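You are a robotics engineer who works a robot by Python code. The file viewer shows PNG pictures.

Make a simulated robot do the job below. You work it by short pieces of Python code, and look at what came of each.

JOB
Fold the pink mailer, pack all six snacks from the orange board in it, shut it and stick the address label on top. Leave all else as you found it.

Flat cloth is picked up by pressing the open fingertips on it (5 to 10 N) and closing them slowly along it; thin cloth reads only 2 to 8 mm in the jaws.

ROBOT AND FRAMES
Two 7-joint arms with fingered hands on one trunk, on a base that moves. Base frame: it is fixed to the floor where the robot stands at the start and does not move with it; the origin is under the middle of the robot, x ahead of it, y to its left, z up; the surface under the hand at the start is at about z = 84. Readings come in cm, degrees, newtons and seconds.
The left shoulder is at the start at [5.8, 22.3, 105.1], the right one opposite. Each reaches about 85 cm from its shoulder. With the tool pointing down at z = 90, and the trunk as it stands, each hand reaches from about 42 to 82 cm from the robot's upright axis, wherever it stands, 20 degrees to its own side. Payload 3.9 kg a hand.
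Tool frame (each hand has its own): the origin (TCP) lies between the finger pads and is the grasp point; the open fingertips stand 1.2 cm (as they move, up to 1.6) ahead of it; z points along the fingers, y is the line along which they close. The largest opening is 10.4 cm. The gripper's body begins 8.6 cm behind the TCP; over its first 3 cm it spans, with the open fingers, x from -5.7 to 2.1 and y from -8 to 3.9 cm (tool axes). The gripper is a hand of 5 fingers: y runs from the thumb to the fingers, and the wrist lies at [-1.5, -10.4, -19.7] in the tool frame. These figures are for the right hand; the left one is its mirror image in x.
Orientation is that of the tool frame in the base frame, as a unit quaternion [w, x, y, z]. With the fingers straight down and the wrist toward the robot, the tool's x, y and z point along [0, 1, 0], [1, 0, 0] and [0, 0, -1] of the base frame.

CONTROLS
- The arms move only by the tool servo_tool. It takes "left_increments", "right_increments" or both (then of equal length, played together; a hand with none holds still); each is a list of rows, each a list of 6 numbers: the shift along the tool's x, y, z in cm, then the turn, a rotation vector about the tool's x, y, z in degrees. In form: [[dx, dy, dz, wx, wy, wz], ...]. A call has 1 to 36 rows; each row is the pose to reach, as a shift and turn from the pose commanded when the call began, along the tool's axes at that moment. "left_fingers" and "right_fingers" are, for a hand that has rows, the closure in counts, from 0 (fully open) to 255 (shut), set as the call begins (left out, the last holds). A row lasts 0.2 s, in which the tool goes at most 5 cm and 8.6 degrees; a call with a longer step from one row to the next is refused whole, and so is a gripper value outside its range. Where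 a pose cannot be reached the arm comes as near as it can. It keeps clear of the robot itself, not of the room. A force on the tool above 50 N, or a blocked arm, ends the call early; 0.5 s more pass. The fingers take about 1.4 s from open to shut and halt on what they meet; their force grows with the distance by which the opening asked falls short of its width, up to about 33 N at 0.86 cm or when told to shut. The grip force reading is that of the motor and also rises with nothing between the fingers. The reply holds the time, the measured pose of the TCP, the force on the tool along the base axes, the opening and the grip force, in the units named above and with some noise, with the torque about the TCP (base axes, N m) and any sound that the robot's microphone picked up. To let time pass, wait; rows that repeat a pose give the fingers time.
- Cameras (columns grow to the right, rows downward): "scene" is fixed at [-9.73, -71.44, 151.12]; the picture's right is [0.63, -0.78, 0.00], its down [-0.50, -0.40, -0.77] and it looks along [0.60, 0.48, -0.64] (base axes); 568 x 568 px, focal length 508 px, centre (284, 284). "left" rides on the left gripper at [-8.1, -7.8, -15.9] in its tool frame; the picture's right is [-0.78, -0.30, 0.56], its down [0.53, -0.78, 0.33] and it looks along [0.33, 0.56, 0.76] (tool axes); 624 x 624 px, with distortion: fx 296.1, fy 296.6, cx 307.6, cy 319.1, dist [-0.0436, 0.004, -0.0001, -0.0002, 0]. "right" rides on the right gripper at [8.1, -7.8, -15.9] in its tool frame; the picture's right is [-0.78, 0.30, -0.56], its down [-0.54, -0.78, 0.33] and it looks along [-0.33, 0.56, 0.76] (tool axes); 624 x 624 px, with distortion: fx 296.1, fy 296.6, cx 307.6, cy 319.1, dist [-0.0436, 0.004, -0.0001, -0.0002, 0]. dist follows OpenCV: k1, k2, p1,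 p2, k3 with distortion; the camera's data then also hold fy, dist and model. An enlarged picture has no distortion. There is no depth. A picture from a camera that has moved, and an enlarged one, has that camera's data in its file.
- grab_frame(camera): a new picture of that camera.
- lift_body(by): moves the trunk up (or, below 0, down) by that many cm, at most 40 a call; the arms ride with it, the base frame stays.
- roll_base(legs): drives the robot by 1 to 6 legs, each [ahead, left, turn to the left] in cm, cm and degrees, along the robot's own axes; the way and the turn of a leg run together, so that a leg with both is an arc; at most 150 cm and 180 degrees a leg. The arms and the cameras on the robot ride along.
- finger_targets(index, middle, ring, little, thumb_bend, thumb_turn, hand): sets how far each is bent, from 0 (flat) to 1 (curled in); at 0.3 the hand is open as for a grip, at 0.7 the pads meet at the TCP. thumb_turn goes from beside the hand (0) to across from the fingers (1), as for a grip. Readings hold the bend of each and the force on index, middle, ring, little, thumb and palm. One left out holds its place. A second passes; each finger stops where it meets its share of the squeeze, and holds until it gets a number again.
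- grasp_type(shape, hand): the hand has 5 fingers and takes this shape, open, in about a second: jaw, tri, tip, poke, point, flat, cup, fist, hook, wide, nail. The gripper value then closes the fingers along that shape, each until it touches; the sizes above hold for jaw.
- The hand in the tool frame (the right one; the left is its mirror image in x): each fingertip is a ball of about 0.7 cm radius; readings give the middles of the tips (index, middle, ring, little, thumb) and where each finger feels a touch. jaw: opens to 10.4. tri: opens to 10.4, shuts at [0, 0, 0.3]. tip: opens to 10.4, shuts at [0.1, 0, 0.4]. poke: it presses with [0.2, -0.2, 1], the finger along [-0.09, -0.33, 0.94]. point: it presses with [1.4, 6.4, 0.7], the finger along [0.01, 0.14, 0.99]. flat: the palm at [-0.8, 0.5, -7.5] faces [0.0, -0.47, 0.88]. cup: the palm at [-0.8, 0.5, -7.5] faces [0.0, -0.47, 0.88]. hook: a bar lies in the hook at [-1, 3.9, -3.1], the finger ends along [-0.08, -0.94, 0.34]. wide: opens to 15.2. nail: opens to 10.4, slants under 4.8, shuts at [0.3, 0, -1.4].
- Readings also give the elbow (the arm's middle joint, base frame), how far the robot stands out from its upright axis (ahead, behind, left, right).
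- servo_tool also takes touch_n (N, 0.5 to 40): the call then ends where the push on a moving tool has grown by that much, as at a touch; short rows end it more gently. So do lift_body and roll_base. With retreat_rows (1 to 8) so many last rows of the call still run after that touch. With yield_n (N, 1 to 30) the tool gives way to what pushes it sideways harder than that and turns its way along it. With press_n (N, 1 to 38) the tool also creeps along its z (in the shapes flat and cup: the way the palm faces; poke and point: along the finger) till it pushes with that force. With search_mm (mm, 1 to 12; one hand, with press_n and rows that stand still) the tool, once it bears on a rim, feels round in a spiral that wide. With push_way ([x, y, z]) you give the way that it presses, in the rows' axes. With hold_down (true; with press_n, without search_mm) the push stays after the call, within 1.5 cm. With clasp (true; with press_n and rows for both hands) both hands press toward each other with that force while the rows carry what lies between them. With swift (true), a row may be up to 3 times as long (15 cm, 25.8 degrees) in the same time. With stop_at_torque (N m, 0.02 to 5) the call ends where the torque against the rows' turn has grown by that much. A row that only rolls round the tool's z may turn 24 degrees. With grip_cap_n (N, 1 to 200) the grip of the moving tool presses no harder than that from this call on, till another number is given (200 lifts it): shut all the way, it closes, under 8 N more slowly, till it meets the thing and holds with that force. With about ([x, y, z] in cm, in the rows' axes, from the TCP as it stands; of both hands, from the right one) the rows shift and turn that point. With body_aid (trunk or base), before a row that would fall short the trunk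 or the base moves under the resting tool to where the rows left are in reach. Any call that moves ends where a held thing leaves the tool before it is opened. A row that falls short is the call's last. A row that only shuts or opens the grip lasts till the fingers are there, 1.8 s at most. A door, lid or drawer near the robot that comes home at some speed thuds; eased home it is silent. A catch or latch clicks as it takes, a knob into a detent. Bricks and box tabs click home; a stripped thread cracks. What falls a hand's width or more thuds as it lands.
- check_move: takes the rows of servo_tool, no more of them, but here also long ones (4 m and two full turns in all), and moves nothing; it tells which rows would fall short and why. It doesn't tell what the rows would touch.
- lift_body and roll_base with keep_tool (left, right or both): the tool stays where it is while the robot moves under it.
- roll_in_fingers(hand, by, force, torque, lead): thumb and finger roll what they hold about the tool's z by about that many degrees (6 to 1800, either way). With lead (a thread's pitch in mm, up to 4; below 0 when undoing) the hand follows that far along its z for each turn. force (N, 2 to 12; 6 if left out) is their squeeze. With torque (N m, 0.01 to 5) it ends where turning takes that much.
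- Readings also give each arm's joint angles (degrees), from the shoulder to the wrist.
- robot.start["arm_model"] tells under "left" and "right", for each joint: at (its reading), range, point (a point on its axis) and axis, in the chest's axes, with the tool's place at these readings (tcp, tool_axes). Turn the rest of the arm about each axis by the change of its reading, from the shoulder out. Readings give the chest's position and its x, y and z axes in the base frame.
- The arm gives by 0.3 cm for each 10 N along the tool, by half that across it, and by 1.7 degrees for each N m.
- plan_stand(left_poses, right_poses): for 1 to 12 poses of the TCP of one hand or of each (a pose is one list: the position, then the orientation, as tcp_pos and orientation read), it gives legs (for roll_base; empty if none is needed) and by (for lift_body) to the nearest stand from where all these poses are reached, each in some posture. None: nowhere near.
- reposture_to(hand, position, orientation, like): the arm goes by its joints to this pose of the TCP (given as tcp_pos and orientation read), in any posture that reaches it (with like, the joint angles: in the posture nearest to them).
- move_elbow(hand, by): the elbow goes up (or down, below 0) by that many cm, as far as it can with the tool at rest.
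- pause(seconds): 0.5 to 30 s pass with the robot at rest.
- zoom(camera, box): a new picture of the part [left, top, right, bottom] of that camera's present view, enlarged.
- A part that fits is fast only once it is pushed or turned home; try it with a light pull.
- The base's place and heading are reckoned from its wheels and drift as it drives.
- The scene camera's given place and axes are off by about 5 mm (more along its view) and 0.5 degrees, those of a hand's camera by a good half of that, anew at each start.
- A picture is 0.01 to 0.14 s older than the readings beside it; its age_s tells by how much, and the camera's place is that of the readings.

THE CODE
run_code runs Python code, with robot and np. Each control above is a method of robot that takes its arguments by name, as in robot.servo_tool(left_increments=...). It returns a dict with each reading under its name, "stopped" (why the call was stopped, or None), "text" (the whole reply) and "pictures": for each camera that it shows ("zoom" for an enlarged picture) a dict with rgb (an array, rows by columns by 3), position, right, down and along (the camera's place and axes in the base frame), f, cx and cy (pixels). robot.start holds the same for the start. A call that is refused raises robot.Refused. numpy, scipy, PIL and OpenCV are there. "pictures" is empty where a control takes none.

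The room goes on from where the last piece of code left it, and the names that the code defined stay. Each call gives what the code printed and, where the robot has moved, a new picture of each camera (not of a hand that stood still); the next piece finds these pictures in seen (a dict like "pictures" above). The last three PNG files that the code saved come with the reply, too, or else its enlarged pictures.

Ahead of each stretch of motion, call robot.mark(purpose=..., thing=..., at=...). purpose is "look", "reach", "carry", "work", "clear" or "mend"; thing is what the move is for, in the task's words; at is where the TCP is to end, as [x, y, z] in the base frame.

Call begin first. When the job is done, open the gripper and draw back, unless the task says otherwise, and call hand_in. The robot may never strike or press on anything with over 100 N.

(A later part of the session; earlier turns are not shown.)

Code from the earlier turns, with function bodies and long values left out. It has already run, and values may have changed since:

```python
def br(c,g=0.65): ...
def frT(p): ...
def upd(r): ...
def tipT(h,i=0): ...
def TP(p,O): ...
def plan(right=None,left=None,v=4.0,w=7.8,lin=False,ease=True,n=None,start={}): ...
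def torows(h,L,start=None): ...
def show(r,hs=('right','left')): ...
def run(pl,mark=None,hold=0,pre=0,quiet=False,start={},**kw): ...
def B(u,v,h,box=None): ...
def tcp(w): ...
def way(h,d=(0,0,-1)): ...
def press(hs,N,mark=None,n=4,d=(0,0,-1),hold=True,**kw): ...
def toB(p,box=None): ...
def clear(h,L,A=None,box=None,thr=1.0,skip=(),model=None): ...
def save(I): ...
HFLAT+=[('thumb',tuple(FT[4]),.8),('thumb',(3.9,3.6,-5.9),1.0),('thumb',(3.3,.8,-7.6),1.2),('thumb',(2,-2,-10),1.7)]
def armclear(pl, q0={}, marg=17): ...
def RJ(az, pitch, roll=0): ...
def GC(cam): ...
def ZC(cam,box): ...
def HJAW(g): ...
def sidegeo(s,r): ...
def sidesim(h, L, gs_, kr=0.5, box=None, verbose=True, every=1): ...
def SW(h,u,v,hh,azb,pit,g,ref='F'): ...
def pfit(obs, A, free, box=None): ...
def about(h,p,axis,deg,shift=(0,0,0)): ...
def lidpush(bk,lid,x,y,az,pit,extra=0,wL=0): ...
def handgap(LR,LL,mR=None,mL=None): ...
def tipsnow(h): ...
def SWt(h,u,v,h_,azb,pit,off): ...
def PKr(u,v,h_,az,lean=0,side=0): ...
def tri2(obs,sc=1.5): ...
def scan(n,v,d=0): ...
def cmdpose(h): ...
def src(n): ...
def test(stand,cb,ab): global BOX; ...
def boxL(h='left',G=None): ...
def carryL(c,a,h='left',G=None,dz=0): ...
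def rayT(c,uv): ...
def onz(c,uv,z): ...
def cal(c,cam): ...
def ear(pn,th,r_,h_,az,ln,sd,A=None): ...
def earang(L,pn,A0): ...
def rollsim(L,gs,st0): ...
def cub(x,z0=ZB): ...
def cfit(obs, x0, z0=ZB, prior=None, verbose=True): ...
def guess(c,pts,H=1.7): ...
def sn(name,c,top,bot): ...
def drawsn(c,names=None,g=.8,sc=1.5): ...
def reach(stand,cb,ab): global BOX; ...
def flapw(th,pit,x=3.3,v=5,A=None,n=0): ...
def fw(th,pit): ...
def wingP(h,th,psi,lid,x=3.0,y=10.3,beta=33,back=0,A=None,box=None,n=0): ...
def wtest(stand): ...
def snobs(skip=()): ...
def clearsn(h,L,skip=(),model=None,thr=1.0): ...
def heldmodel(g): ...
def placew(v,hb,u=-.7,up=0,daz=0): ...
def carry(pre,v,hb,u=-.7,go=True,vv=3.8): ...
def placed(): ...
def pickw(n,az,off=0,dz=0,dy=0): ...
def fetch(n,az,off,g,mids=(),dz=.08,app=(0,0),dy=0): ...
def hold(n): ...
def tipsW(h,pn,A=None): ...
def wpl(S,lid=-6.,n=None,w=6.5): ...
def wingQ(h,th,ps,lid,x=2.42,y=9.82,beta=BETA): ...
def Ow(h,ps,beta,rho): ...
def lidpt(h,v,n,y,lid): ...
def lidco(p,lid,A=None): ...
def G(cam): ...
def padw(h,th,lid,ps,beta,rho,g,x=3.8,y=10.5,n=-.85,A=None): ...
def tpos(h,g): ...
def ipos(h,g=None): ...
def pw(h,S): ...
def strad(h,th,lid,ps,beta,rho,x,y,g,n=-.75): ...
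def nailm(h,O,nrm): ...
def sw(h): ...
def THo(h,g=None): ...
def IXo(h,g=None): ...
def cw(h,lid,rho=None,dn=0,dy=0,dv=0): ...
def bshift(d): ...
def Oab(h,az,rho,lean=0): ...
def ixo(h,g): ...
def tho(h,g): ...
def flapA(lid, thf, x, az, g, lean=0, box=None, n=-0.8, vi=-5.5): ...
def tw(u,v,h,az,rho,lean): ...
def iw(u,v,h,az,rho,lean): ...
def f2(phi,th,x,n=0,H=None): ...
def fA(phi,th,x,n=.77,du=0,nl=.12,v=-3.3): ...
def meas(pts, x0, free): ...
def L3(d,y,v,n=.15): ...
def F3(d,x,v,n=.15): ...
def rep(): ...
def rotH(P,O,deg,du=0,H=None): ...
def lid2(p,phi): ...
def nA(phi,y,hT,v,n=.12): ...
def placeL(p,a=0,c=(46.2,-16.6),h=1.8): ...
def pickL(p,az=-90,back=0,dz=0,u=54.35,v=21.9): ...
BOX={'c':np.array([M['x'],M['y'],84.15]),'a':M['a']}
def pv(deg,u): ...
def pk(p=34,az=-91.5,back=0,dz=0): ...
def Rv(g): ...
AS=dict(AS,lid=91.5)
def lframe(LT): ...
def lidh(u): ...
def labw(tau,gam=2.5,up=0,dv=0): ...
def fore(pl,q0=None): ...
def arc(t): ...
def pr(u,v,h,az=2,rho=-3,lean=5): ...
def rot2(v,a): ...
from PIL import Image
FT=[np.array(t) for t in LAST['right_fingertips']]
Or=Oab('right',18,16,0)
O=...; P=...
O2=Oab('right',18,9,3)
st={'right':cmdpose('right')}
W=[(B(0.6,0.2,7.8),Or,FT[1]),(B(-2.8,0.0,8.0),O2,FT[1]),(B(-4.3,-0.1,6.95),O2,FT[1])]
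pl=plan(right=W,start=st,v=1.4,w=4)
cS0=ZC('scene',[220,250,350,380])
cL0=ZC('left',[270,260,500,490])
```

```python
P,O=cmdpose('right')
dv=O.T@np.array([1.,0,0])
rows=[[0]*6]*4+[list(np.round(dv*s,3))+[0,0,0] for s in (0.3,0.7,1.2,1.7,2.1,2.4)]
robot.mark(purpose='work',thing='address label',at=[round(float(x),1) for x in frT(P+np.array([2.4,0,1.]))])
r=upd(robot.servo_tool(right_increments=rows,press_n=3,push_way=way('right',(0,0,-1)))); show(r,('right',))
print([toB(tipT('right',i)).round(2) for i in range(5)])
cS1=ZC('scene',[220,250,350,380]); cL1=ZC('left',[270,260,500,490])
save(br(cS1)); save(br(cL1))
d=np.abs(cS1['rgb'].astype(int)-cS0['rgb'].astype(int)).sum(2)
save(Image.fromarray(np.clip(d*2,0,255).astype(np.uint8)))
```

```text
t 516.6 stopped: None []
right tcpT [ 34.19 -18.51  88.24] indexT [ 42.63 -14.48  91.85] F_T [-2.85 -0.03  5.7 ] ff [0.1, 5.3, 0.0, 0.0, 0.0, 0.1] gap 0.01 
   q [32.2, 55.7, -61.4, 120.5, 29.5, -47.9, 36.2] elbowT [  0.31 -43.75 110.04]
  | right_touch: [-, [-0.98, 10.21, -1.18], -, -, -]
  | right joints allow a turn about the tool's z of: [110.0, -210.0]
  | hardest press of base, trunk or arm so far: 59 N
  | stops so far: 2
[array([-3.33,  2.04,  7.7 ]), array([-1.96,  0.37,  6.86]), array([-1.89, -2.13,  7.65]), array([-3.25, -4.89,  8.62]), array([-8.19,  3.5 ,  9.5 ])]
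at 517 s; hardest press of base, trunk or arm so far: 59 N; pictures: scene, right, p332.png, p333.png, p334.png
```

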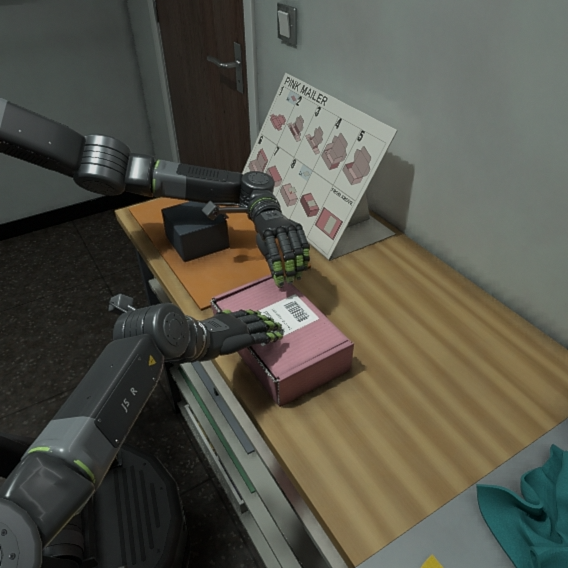

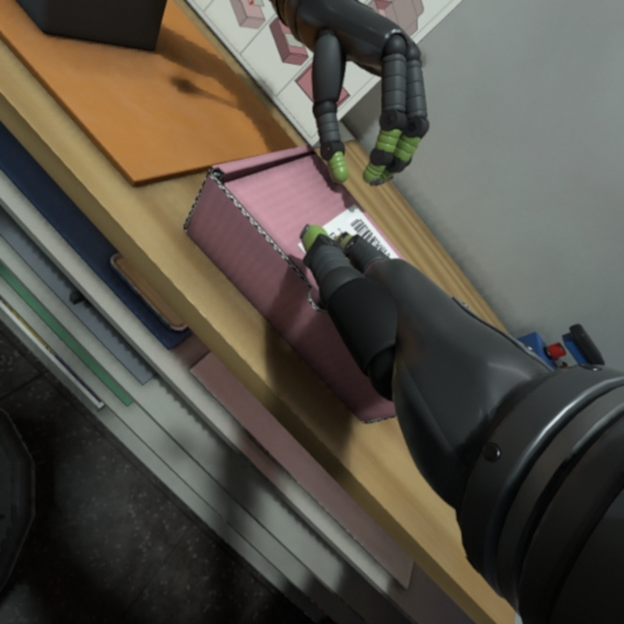

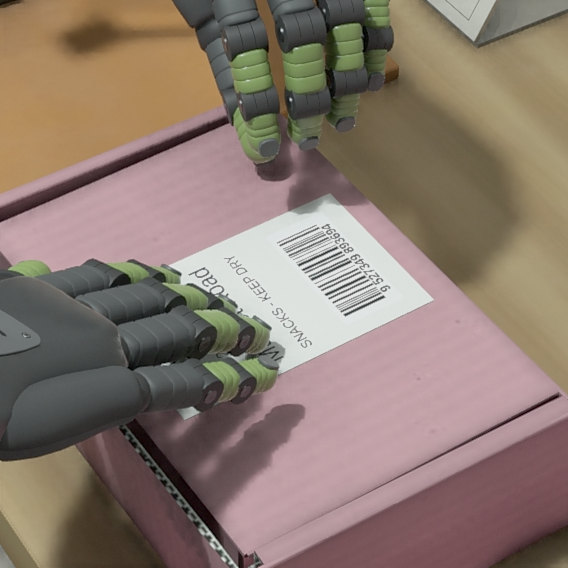

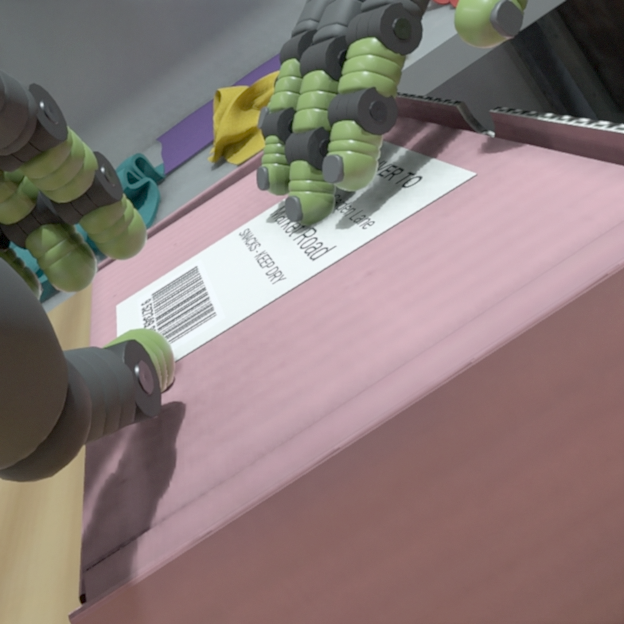

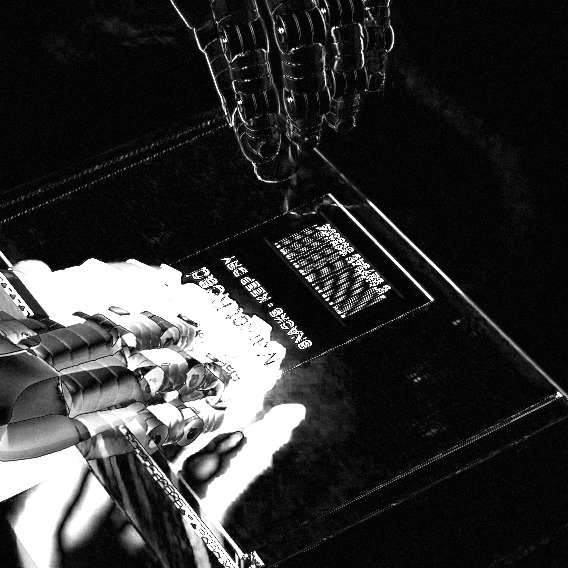

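```python
st={h:cmdpose(h) for h in('right','left')}
PL,OL=st['left'];PR,OR_=st['right']
L1=TP(PL+np.array([-1.5,1.5,7.0]),OL); R1=TP(PR+np.array([-1.5,-0.7,6.5]),OR_)
pl1=plan(right=[TP(PR+np.array([0,0,2.0]),OR_),R1],left=[TP(PL+np.array([-0.2,0.3,2.5]),OL),L1],start=st,v=2.4)
st2={'right':tcp(R1),'left':tcp(L1)}
L2=TP((38,6,109),RJ(-70,45)); R2=TP((24,-25,102),Oab('right',12,9,3))
pl2=plan(right=[R2],left=[L2],start=st2,v=3.5,w=6.5)
full={h:pl1[h]+pl2[h] for h in pl1}
for h in full:
    print(h,len(full[h]),robot.check_move(**{h+'_increments':torows(h,full[h],st[h])})['text'].split('\n')[0])
fore(full['left']); armclear(full)
clear('left',pl1['left'],AS,BOX,2.0,model=HJAW(2.1)); clear('left',pl2['left'],AS,BOX,4.0,model=HJAW(10.4))
clear('right',full['right'],AS,BOX,2.0,model=HFLAT)
handgap(full['right'],full['left'],HFLAT,HJAW(10.4))
```

```text
right 13 right hand would fall short: row 12, 13 (row 12: joint 4 at its end (1 is at the shoulder); short by 1.5 cm and 1.0 degrees; the last pose is in reach with the trunk moved by -25.0 cm; with body_aid the robot looks for a place from which the rows are in reach)
left 13 every row is in reach
forearm-dispenser (4.0, 0, np.float64(1.0)) [ 30.  67. -46. 133.  68. -12.  -2.] e0.0 [ 20.  54. 114.] [ 32.  27. 116.]
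right arm gap (11.3, 'cabinet', 0, np.float64(0.0)) elbow z [110, 110, 111, 112, 113, 113, 115, 117, 119, 121, 124, 126, 127] q [ 29.  93. -47. 143.  50. -37.  42.] err 1.3
left arm gap (3.5, 'disp', 0, np.float64(0.8)) elbow z [106, 106, 106, 106, 106, 105, 105, 105, 106, 108, 112, 114, 114] q [ 30.  67. -46. 133.  68. -12.  -2.] err 0.0
left clear<2: {}
left clear<4: {}
right clear<2: {'tip/lid': (0.9, 0)}
hand-hand gap (6.4, 'fing', 'itip', 0)
at 517 s; hardest press of base, trunk or arm so far: 59 N; pictures: scene
```

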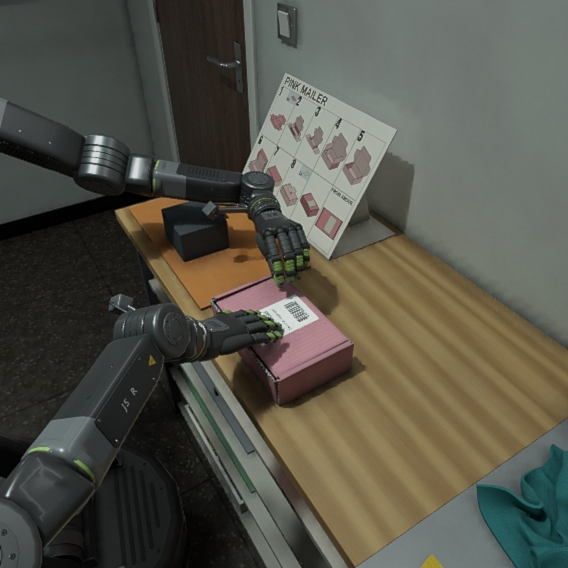

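```python
R2=TP((29,-22,103),Oab('right',10,18,0)); L2=TP((40,5,108),RJ(-75,45))
pl2=plan(right=[R2],left=[L2],start=st2,v=3.5,w=6.5)
full={h:pl1[h]+pl2[h] for h in pl1}
for h in full:
    print(h,len(full[h]),robot.check_move(**{h+'_increments':torows(h,full[h],st[h])})['text'].split('\n')[0])
fore(full['left']); armclear(full)
clear('left',pl2['left'],AS,BOX,4.0,model=HJAW(10.4))
handgap(full['right'],full['left'],HFLAT,HJAW(10.4))
```

```text
right 12 right hand would fall short: row 11, 12 (row 11: joint 4 at its end (1 is at the shoulder); short by 1.3 cm and 2.0 degrees; the last pose is in reach with the trunk moved by -25.0 cm; with body_aid the robot looks for a place from which the rows are in reach)
left 12 every row is in reach
forearm-dispenser (4.0, 0, np.float64(1.0)) [ 32.  62. -46. 125. 103. -17. -39.] e0.0 [ 21.  53. 113.] [ 36.  26. 115.]
right arm gap (11.3, 'cabinet', 0, np.float64(0.0)) elbow z [110, 110, 111, 112, 113, 113, 114, 115, 116, 117, 118, 118] q [ 28.  76. -43. 143.  32. -50.  49.] err 1.7
left arm gap (3.5, 'disp', 0, np.float64(0.8)) elbow z [106, 106, 106, 106, 106, 105, 105, 105, 106, 109, 111, 112] q [ 32.  62. -46. 125. 103. -17. -39.] err 0.0
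left clear<4: {}
hand-hand gap (6.4, 'fing', 'itip', 0)
at 517 s; hardest press of base, trunk or arm so far: 59 N; pictures: scene
```

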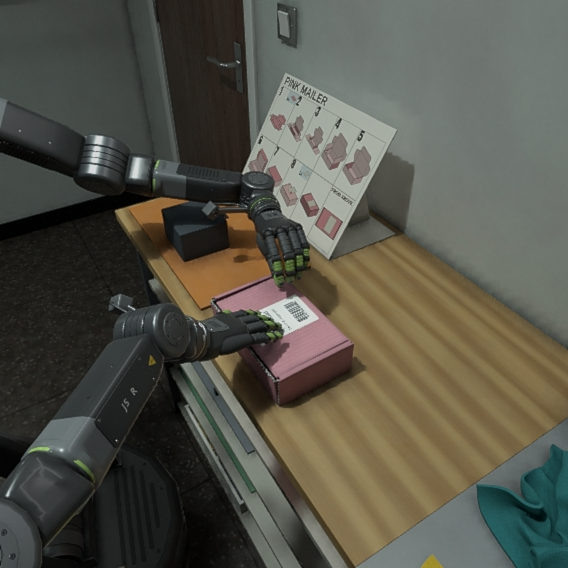

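```python
for p,az,rho in [((34,-20,105),12,20),((35,-17,106),15,25),((33,-26,104),12,22),((36,-20,107),15,25)]:
    R2=TP(p,Oab('right',az,rho,0))
    pl2=plan(right=[R2],left=[L2],start=st2,v=3.5,w=6.5)
    full={h:pl1[h]+pl2[h] for h in pl1}
    print(p,robot.check_move(right_increments=torows('right',full['right'],st['right']))['text'].split('\n')[0][:90])
    armclear({'right':full['right']}); handgap(pl2['right'][2:],pl2['left'][2:],HFLAT,HJAW(10.4))
```

```text
(34, -20, 105) every row is in reach
right arm gap (11.3, 'cabinet', 0, np.float64(0.0)) elbow z [110, 110, 111, 112, 113, 113, 113, 114, 114, 115, 115, 115] q [ 40.  65. -50. 141.  30. -61.  48.] err 0.0
hand-hand gap (9.4, 'tip', 'itip', 0)
(35, -17, 106) every row is in reach
right arm gap (11.3, 'cabinet', 0, np.float64(0.0)) elbow z [110, 110, 111, 112, 113, 113, 113, 113, 113, 113, 113, 113] q [ 40.  59. -51. 142.  23. -63.  48.] err 0.0
hand-hand gap (7.6, 'tip', 'itip', 0)
(33, -26, 104) every row is in reach
right arm gap (11.3, 'cabinet', 0, np.float64(0.0)) elbow z [110, 110, 111, 112, 113, 113, 115, 116, 117, 119, 120, 121] q [ 33.  80. -48. 138.  29. -42.  50.] err 0.0
hand-hand gap (12.0, 'thumb', 'itip', 0)
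(36, -20, 107) every row is in reach
right arm gap (11.3, 'cabinet', 0, np.float64(0.0)) elbow z [110, 110, 111, 112, 113, 113, 113, 114, 114, 115, 115, 115] q [ 42.  65. -49. 139.  29. -57.  45.] err 0.0
hand-hand gap (8.5, 'tip', 'itip', 0)
at 517 s; hardest press of base, trunk or arm so far: 59 N; pictures: scene
```

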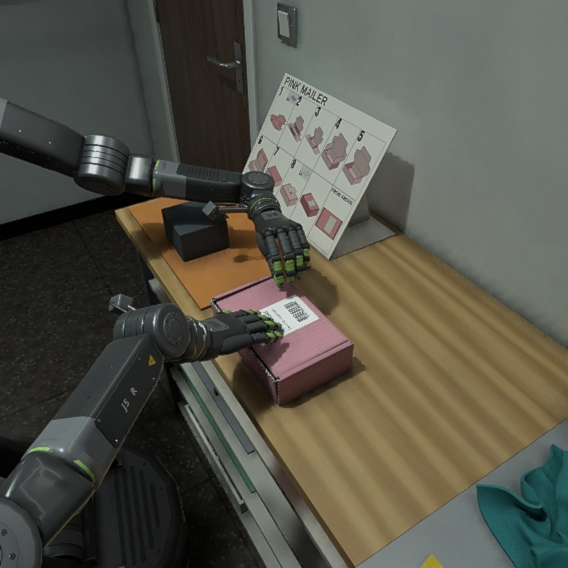

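```python
R2=TP((34,-21,105),Oab('right',12,18,0))
r=run(pl1,('clear','pink mailer'),start=st)
pl2=plan(right=[R2],left=[L2],start=st2,v=3.5,w=6.5)
if r['stopped'] is None:
    r=run(pl2,('clear','pink mailer'),start=st2,left_fingers=0,right_fingers=0)
save(br(ZC('scene',[200,255,370,425]))); save(br(ZC('scene',[120,60,568,508])))
```

```text
t 518.7 stopped: None []
right tcpT [ 32.97 -19.37  94.38] indexT [ 41.52 -15.37  97.77] F_T [ 0.17 -0.79  0.1 ] ff [0.1, 0.0, 0.0, 0.1, 0.1, 0.0] gap 0.01 
   q [37.7, 60.7, -58.2, 128.9, 38.8, -55.7, 36.1] elbowT [  0.05 -45.86 112.76]
left tcpT [ 48.46  -9.09 100.76] indexT [ 47.55 -10.25 101.72] F_T [ 0.29 -0.22 -0.5 ] ff [0.1, 0.0, 0.0, 0.0, 0.0, 0.1] gap 1.87 
   q [48.8, 17.6, -45.0, 62.3, 124.7, -64.5, -83.1] elbowT [ 31.14  30.09 106.44]
  | left joints allow a turn about the tool's z of: [60.0, -40.0]
  | right joints allow a turn about the tool's z of: [70.0, -220.0]
  | hardest press of base, trunk or arm so far: 59 N
  | stops so far: 2
t 521.2 stopped: None []
right tcpT [ 34.16 -20.9  105.22] indexT [ 42.27 -17.75 110.21] F_T [0.76 0.26 0.7 ] ff [0.0, 0.1, 0.0, 0.0, 0.1, 0.2] gap 0.01 
   q [42.9, 65.0, -49.1, 139.1, 37.0, -63.2, 44.9] elbowT [ -0.58 -47.   115.97]
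left tcpT [ 40.07   5.09 107.89] indexT [ 40.59   0.91 111.56] F_T [-0.01  0.63  0.6 ] ff [0.0, 0.0, 0.1, 0.1, 0.0, 0.0] gap 9.77 
   q [31.7, 62.0, -45.8, 124.2, 107.0, -16.5, -42.7] elbowT [ 21.32  52.5  112.54]
  | left joints allow a turn about the tool's z of: [190.0, 0.0]
  | right joints allow a turn about the tool's z of: [50.0, -230.0]
  | hardest press of base, trunk or arm so far: 59 N
  | stops so far: 2
at 523 s; hardest press of base, trunk or arm so far: 59 N; pictures: scene, right, left, p335.png, p336.png
```

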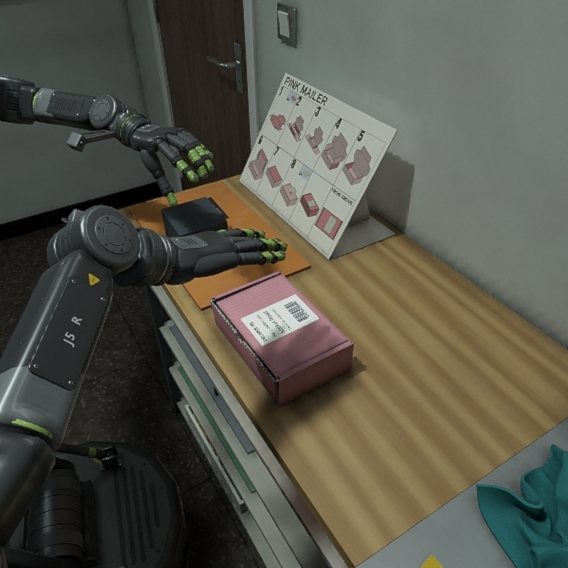

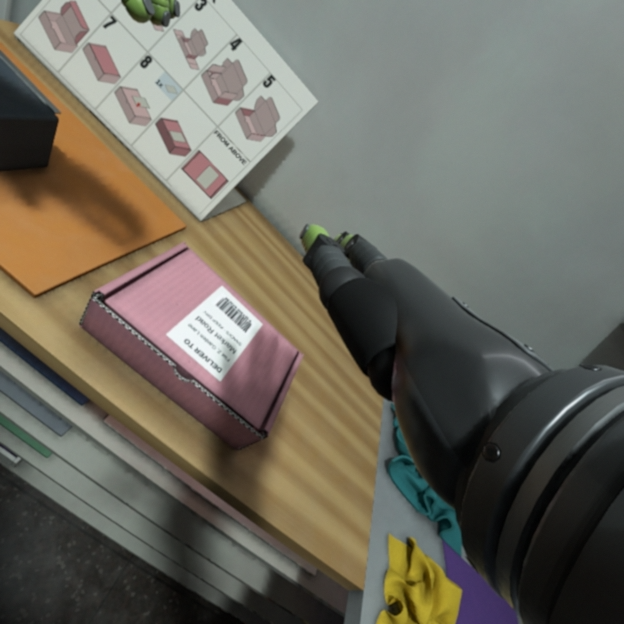

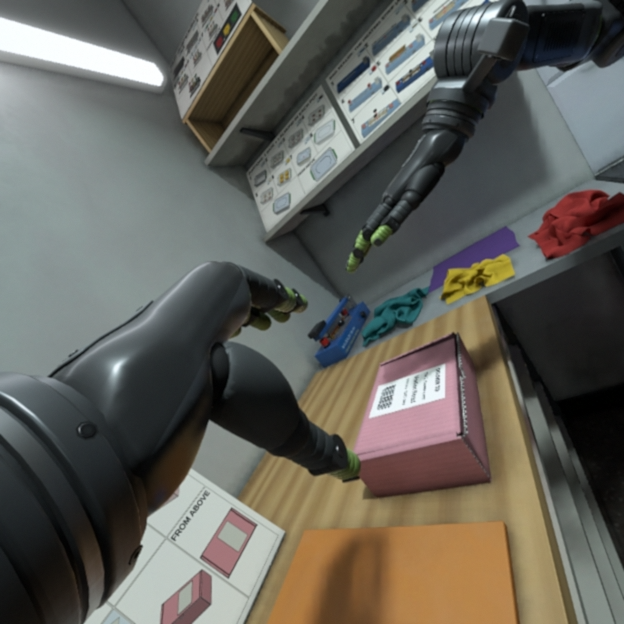

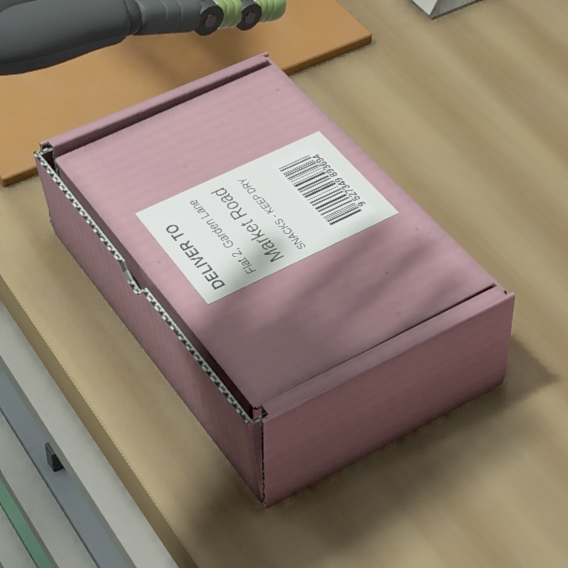

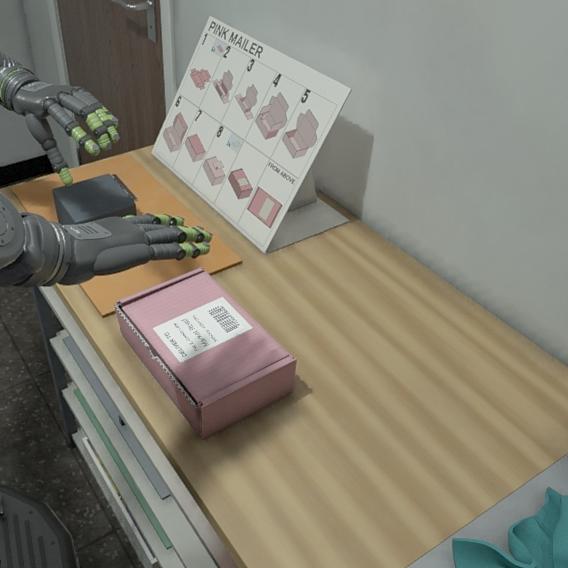

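```python
a=br(ZC('right',[100,70,260,230])).resize((560,560)); b=br(ZC('right',[70,225,320,475])).resize((560,560)); c=br(ZC('left',[340,320,520,500])).resize((560,560))
I=Image.new('RGB',(1680,560)); [I.paste(x,(560*i,0)) for i,x in enumerate((a,b,c))]; save(I)
s0=robot.start['pictures']['scene']; s1=GC('scene')
I=Image.new('RGB',(1136,568)); I.paste(br(s0),(0,0)); I.paste(br(s1),(568,0)); save(I.resize((1704,852)))
print([k for k in robot.start['pictures']])
```

```text
['scene', 'right', 'left']
at 528 s; hardest press of base, trunk or arm so far: 59 N; pictures: p337.png, p338.png
```

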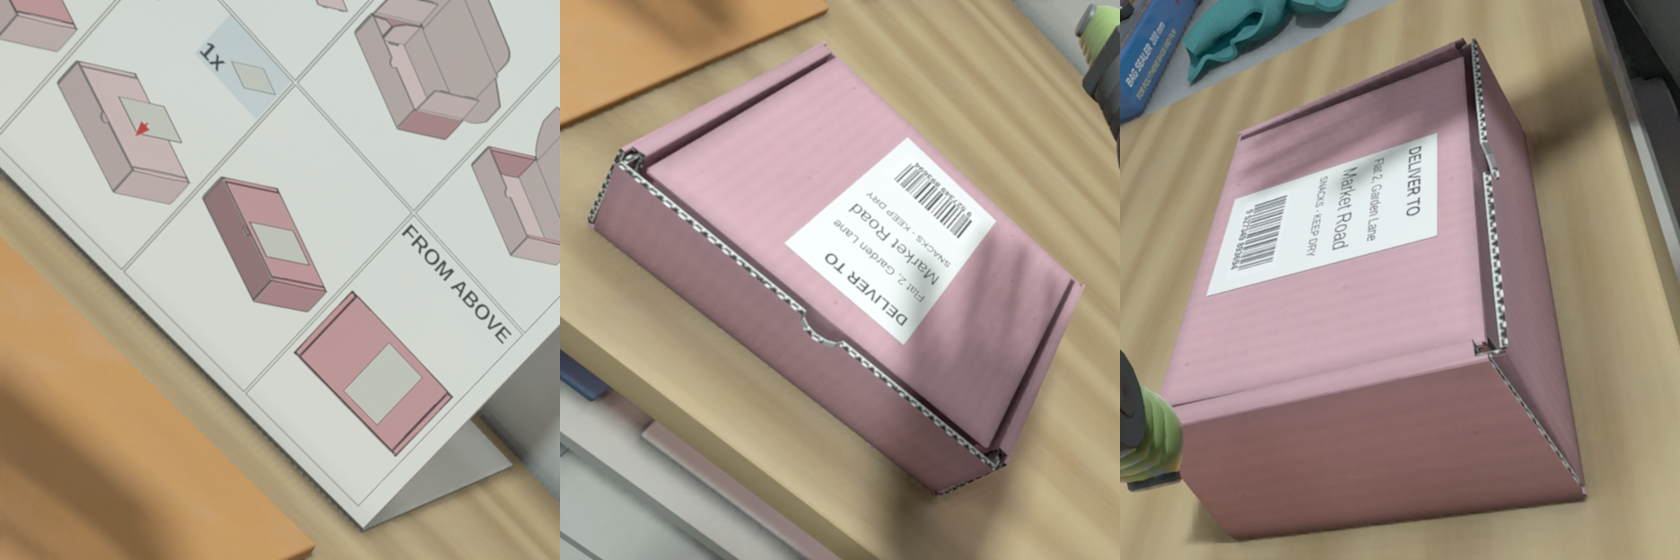

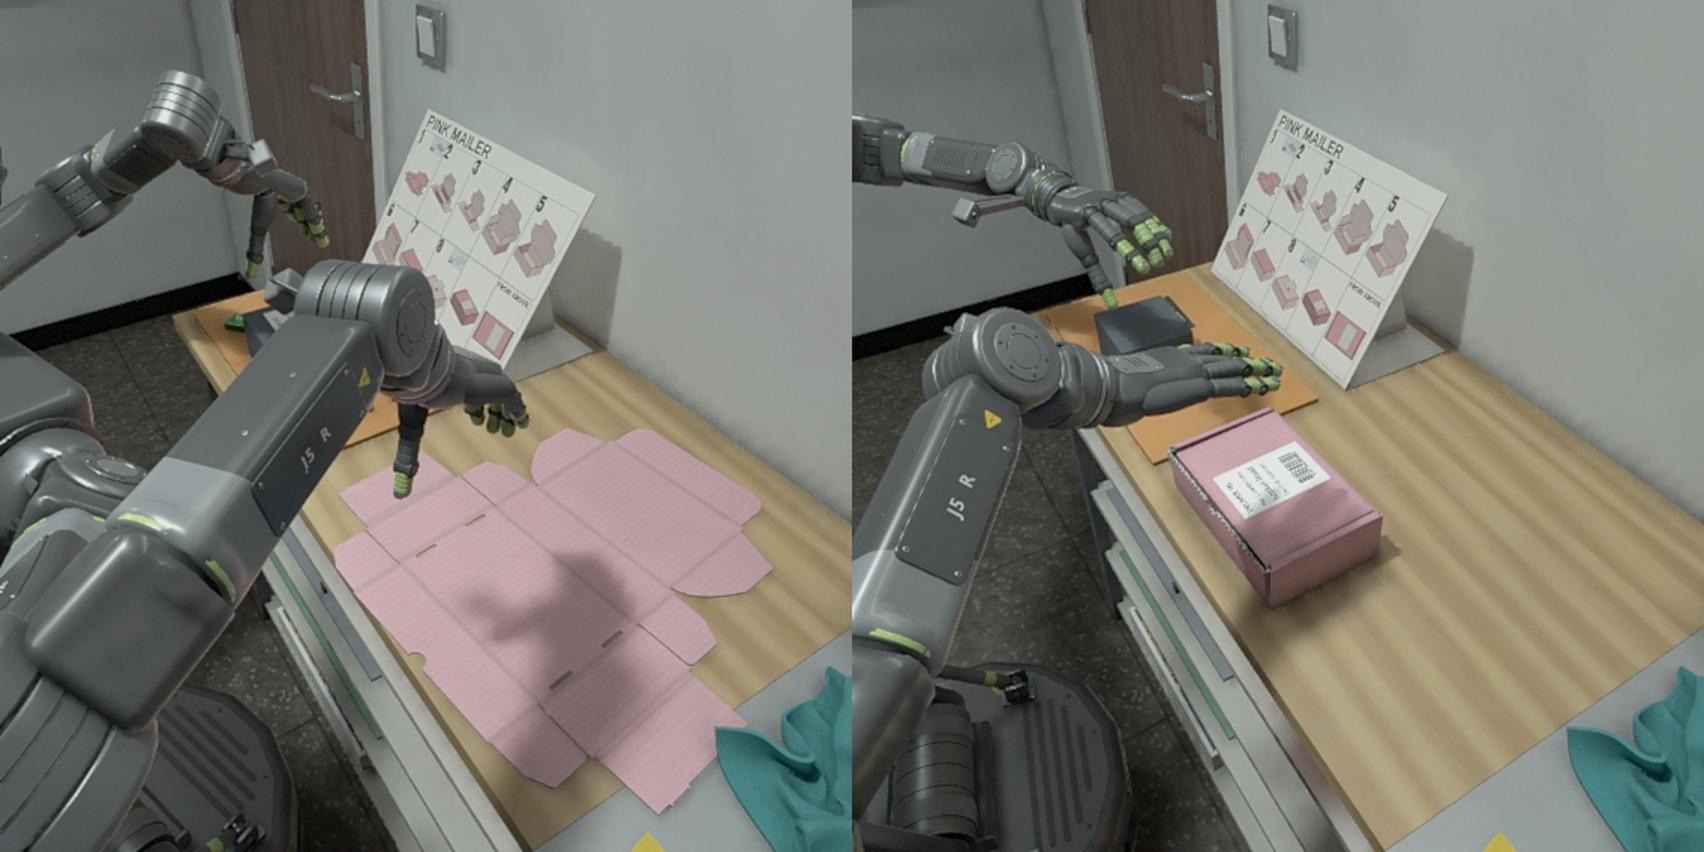

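Request:
hand_in()

```text
Handed in.
```

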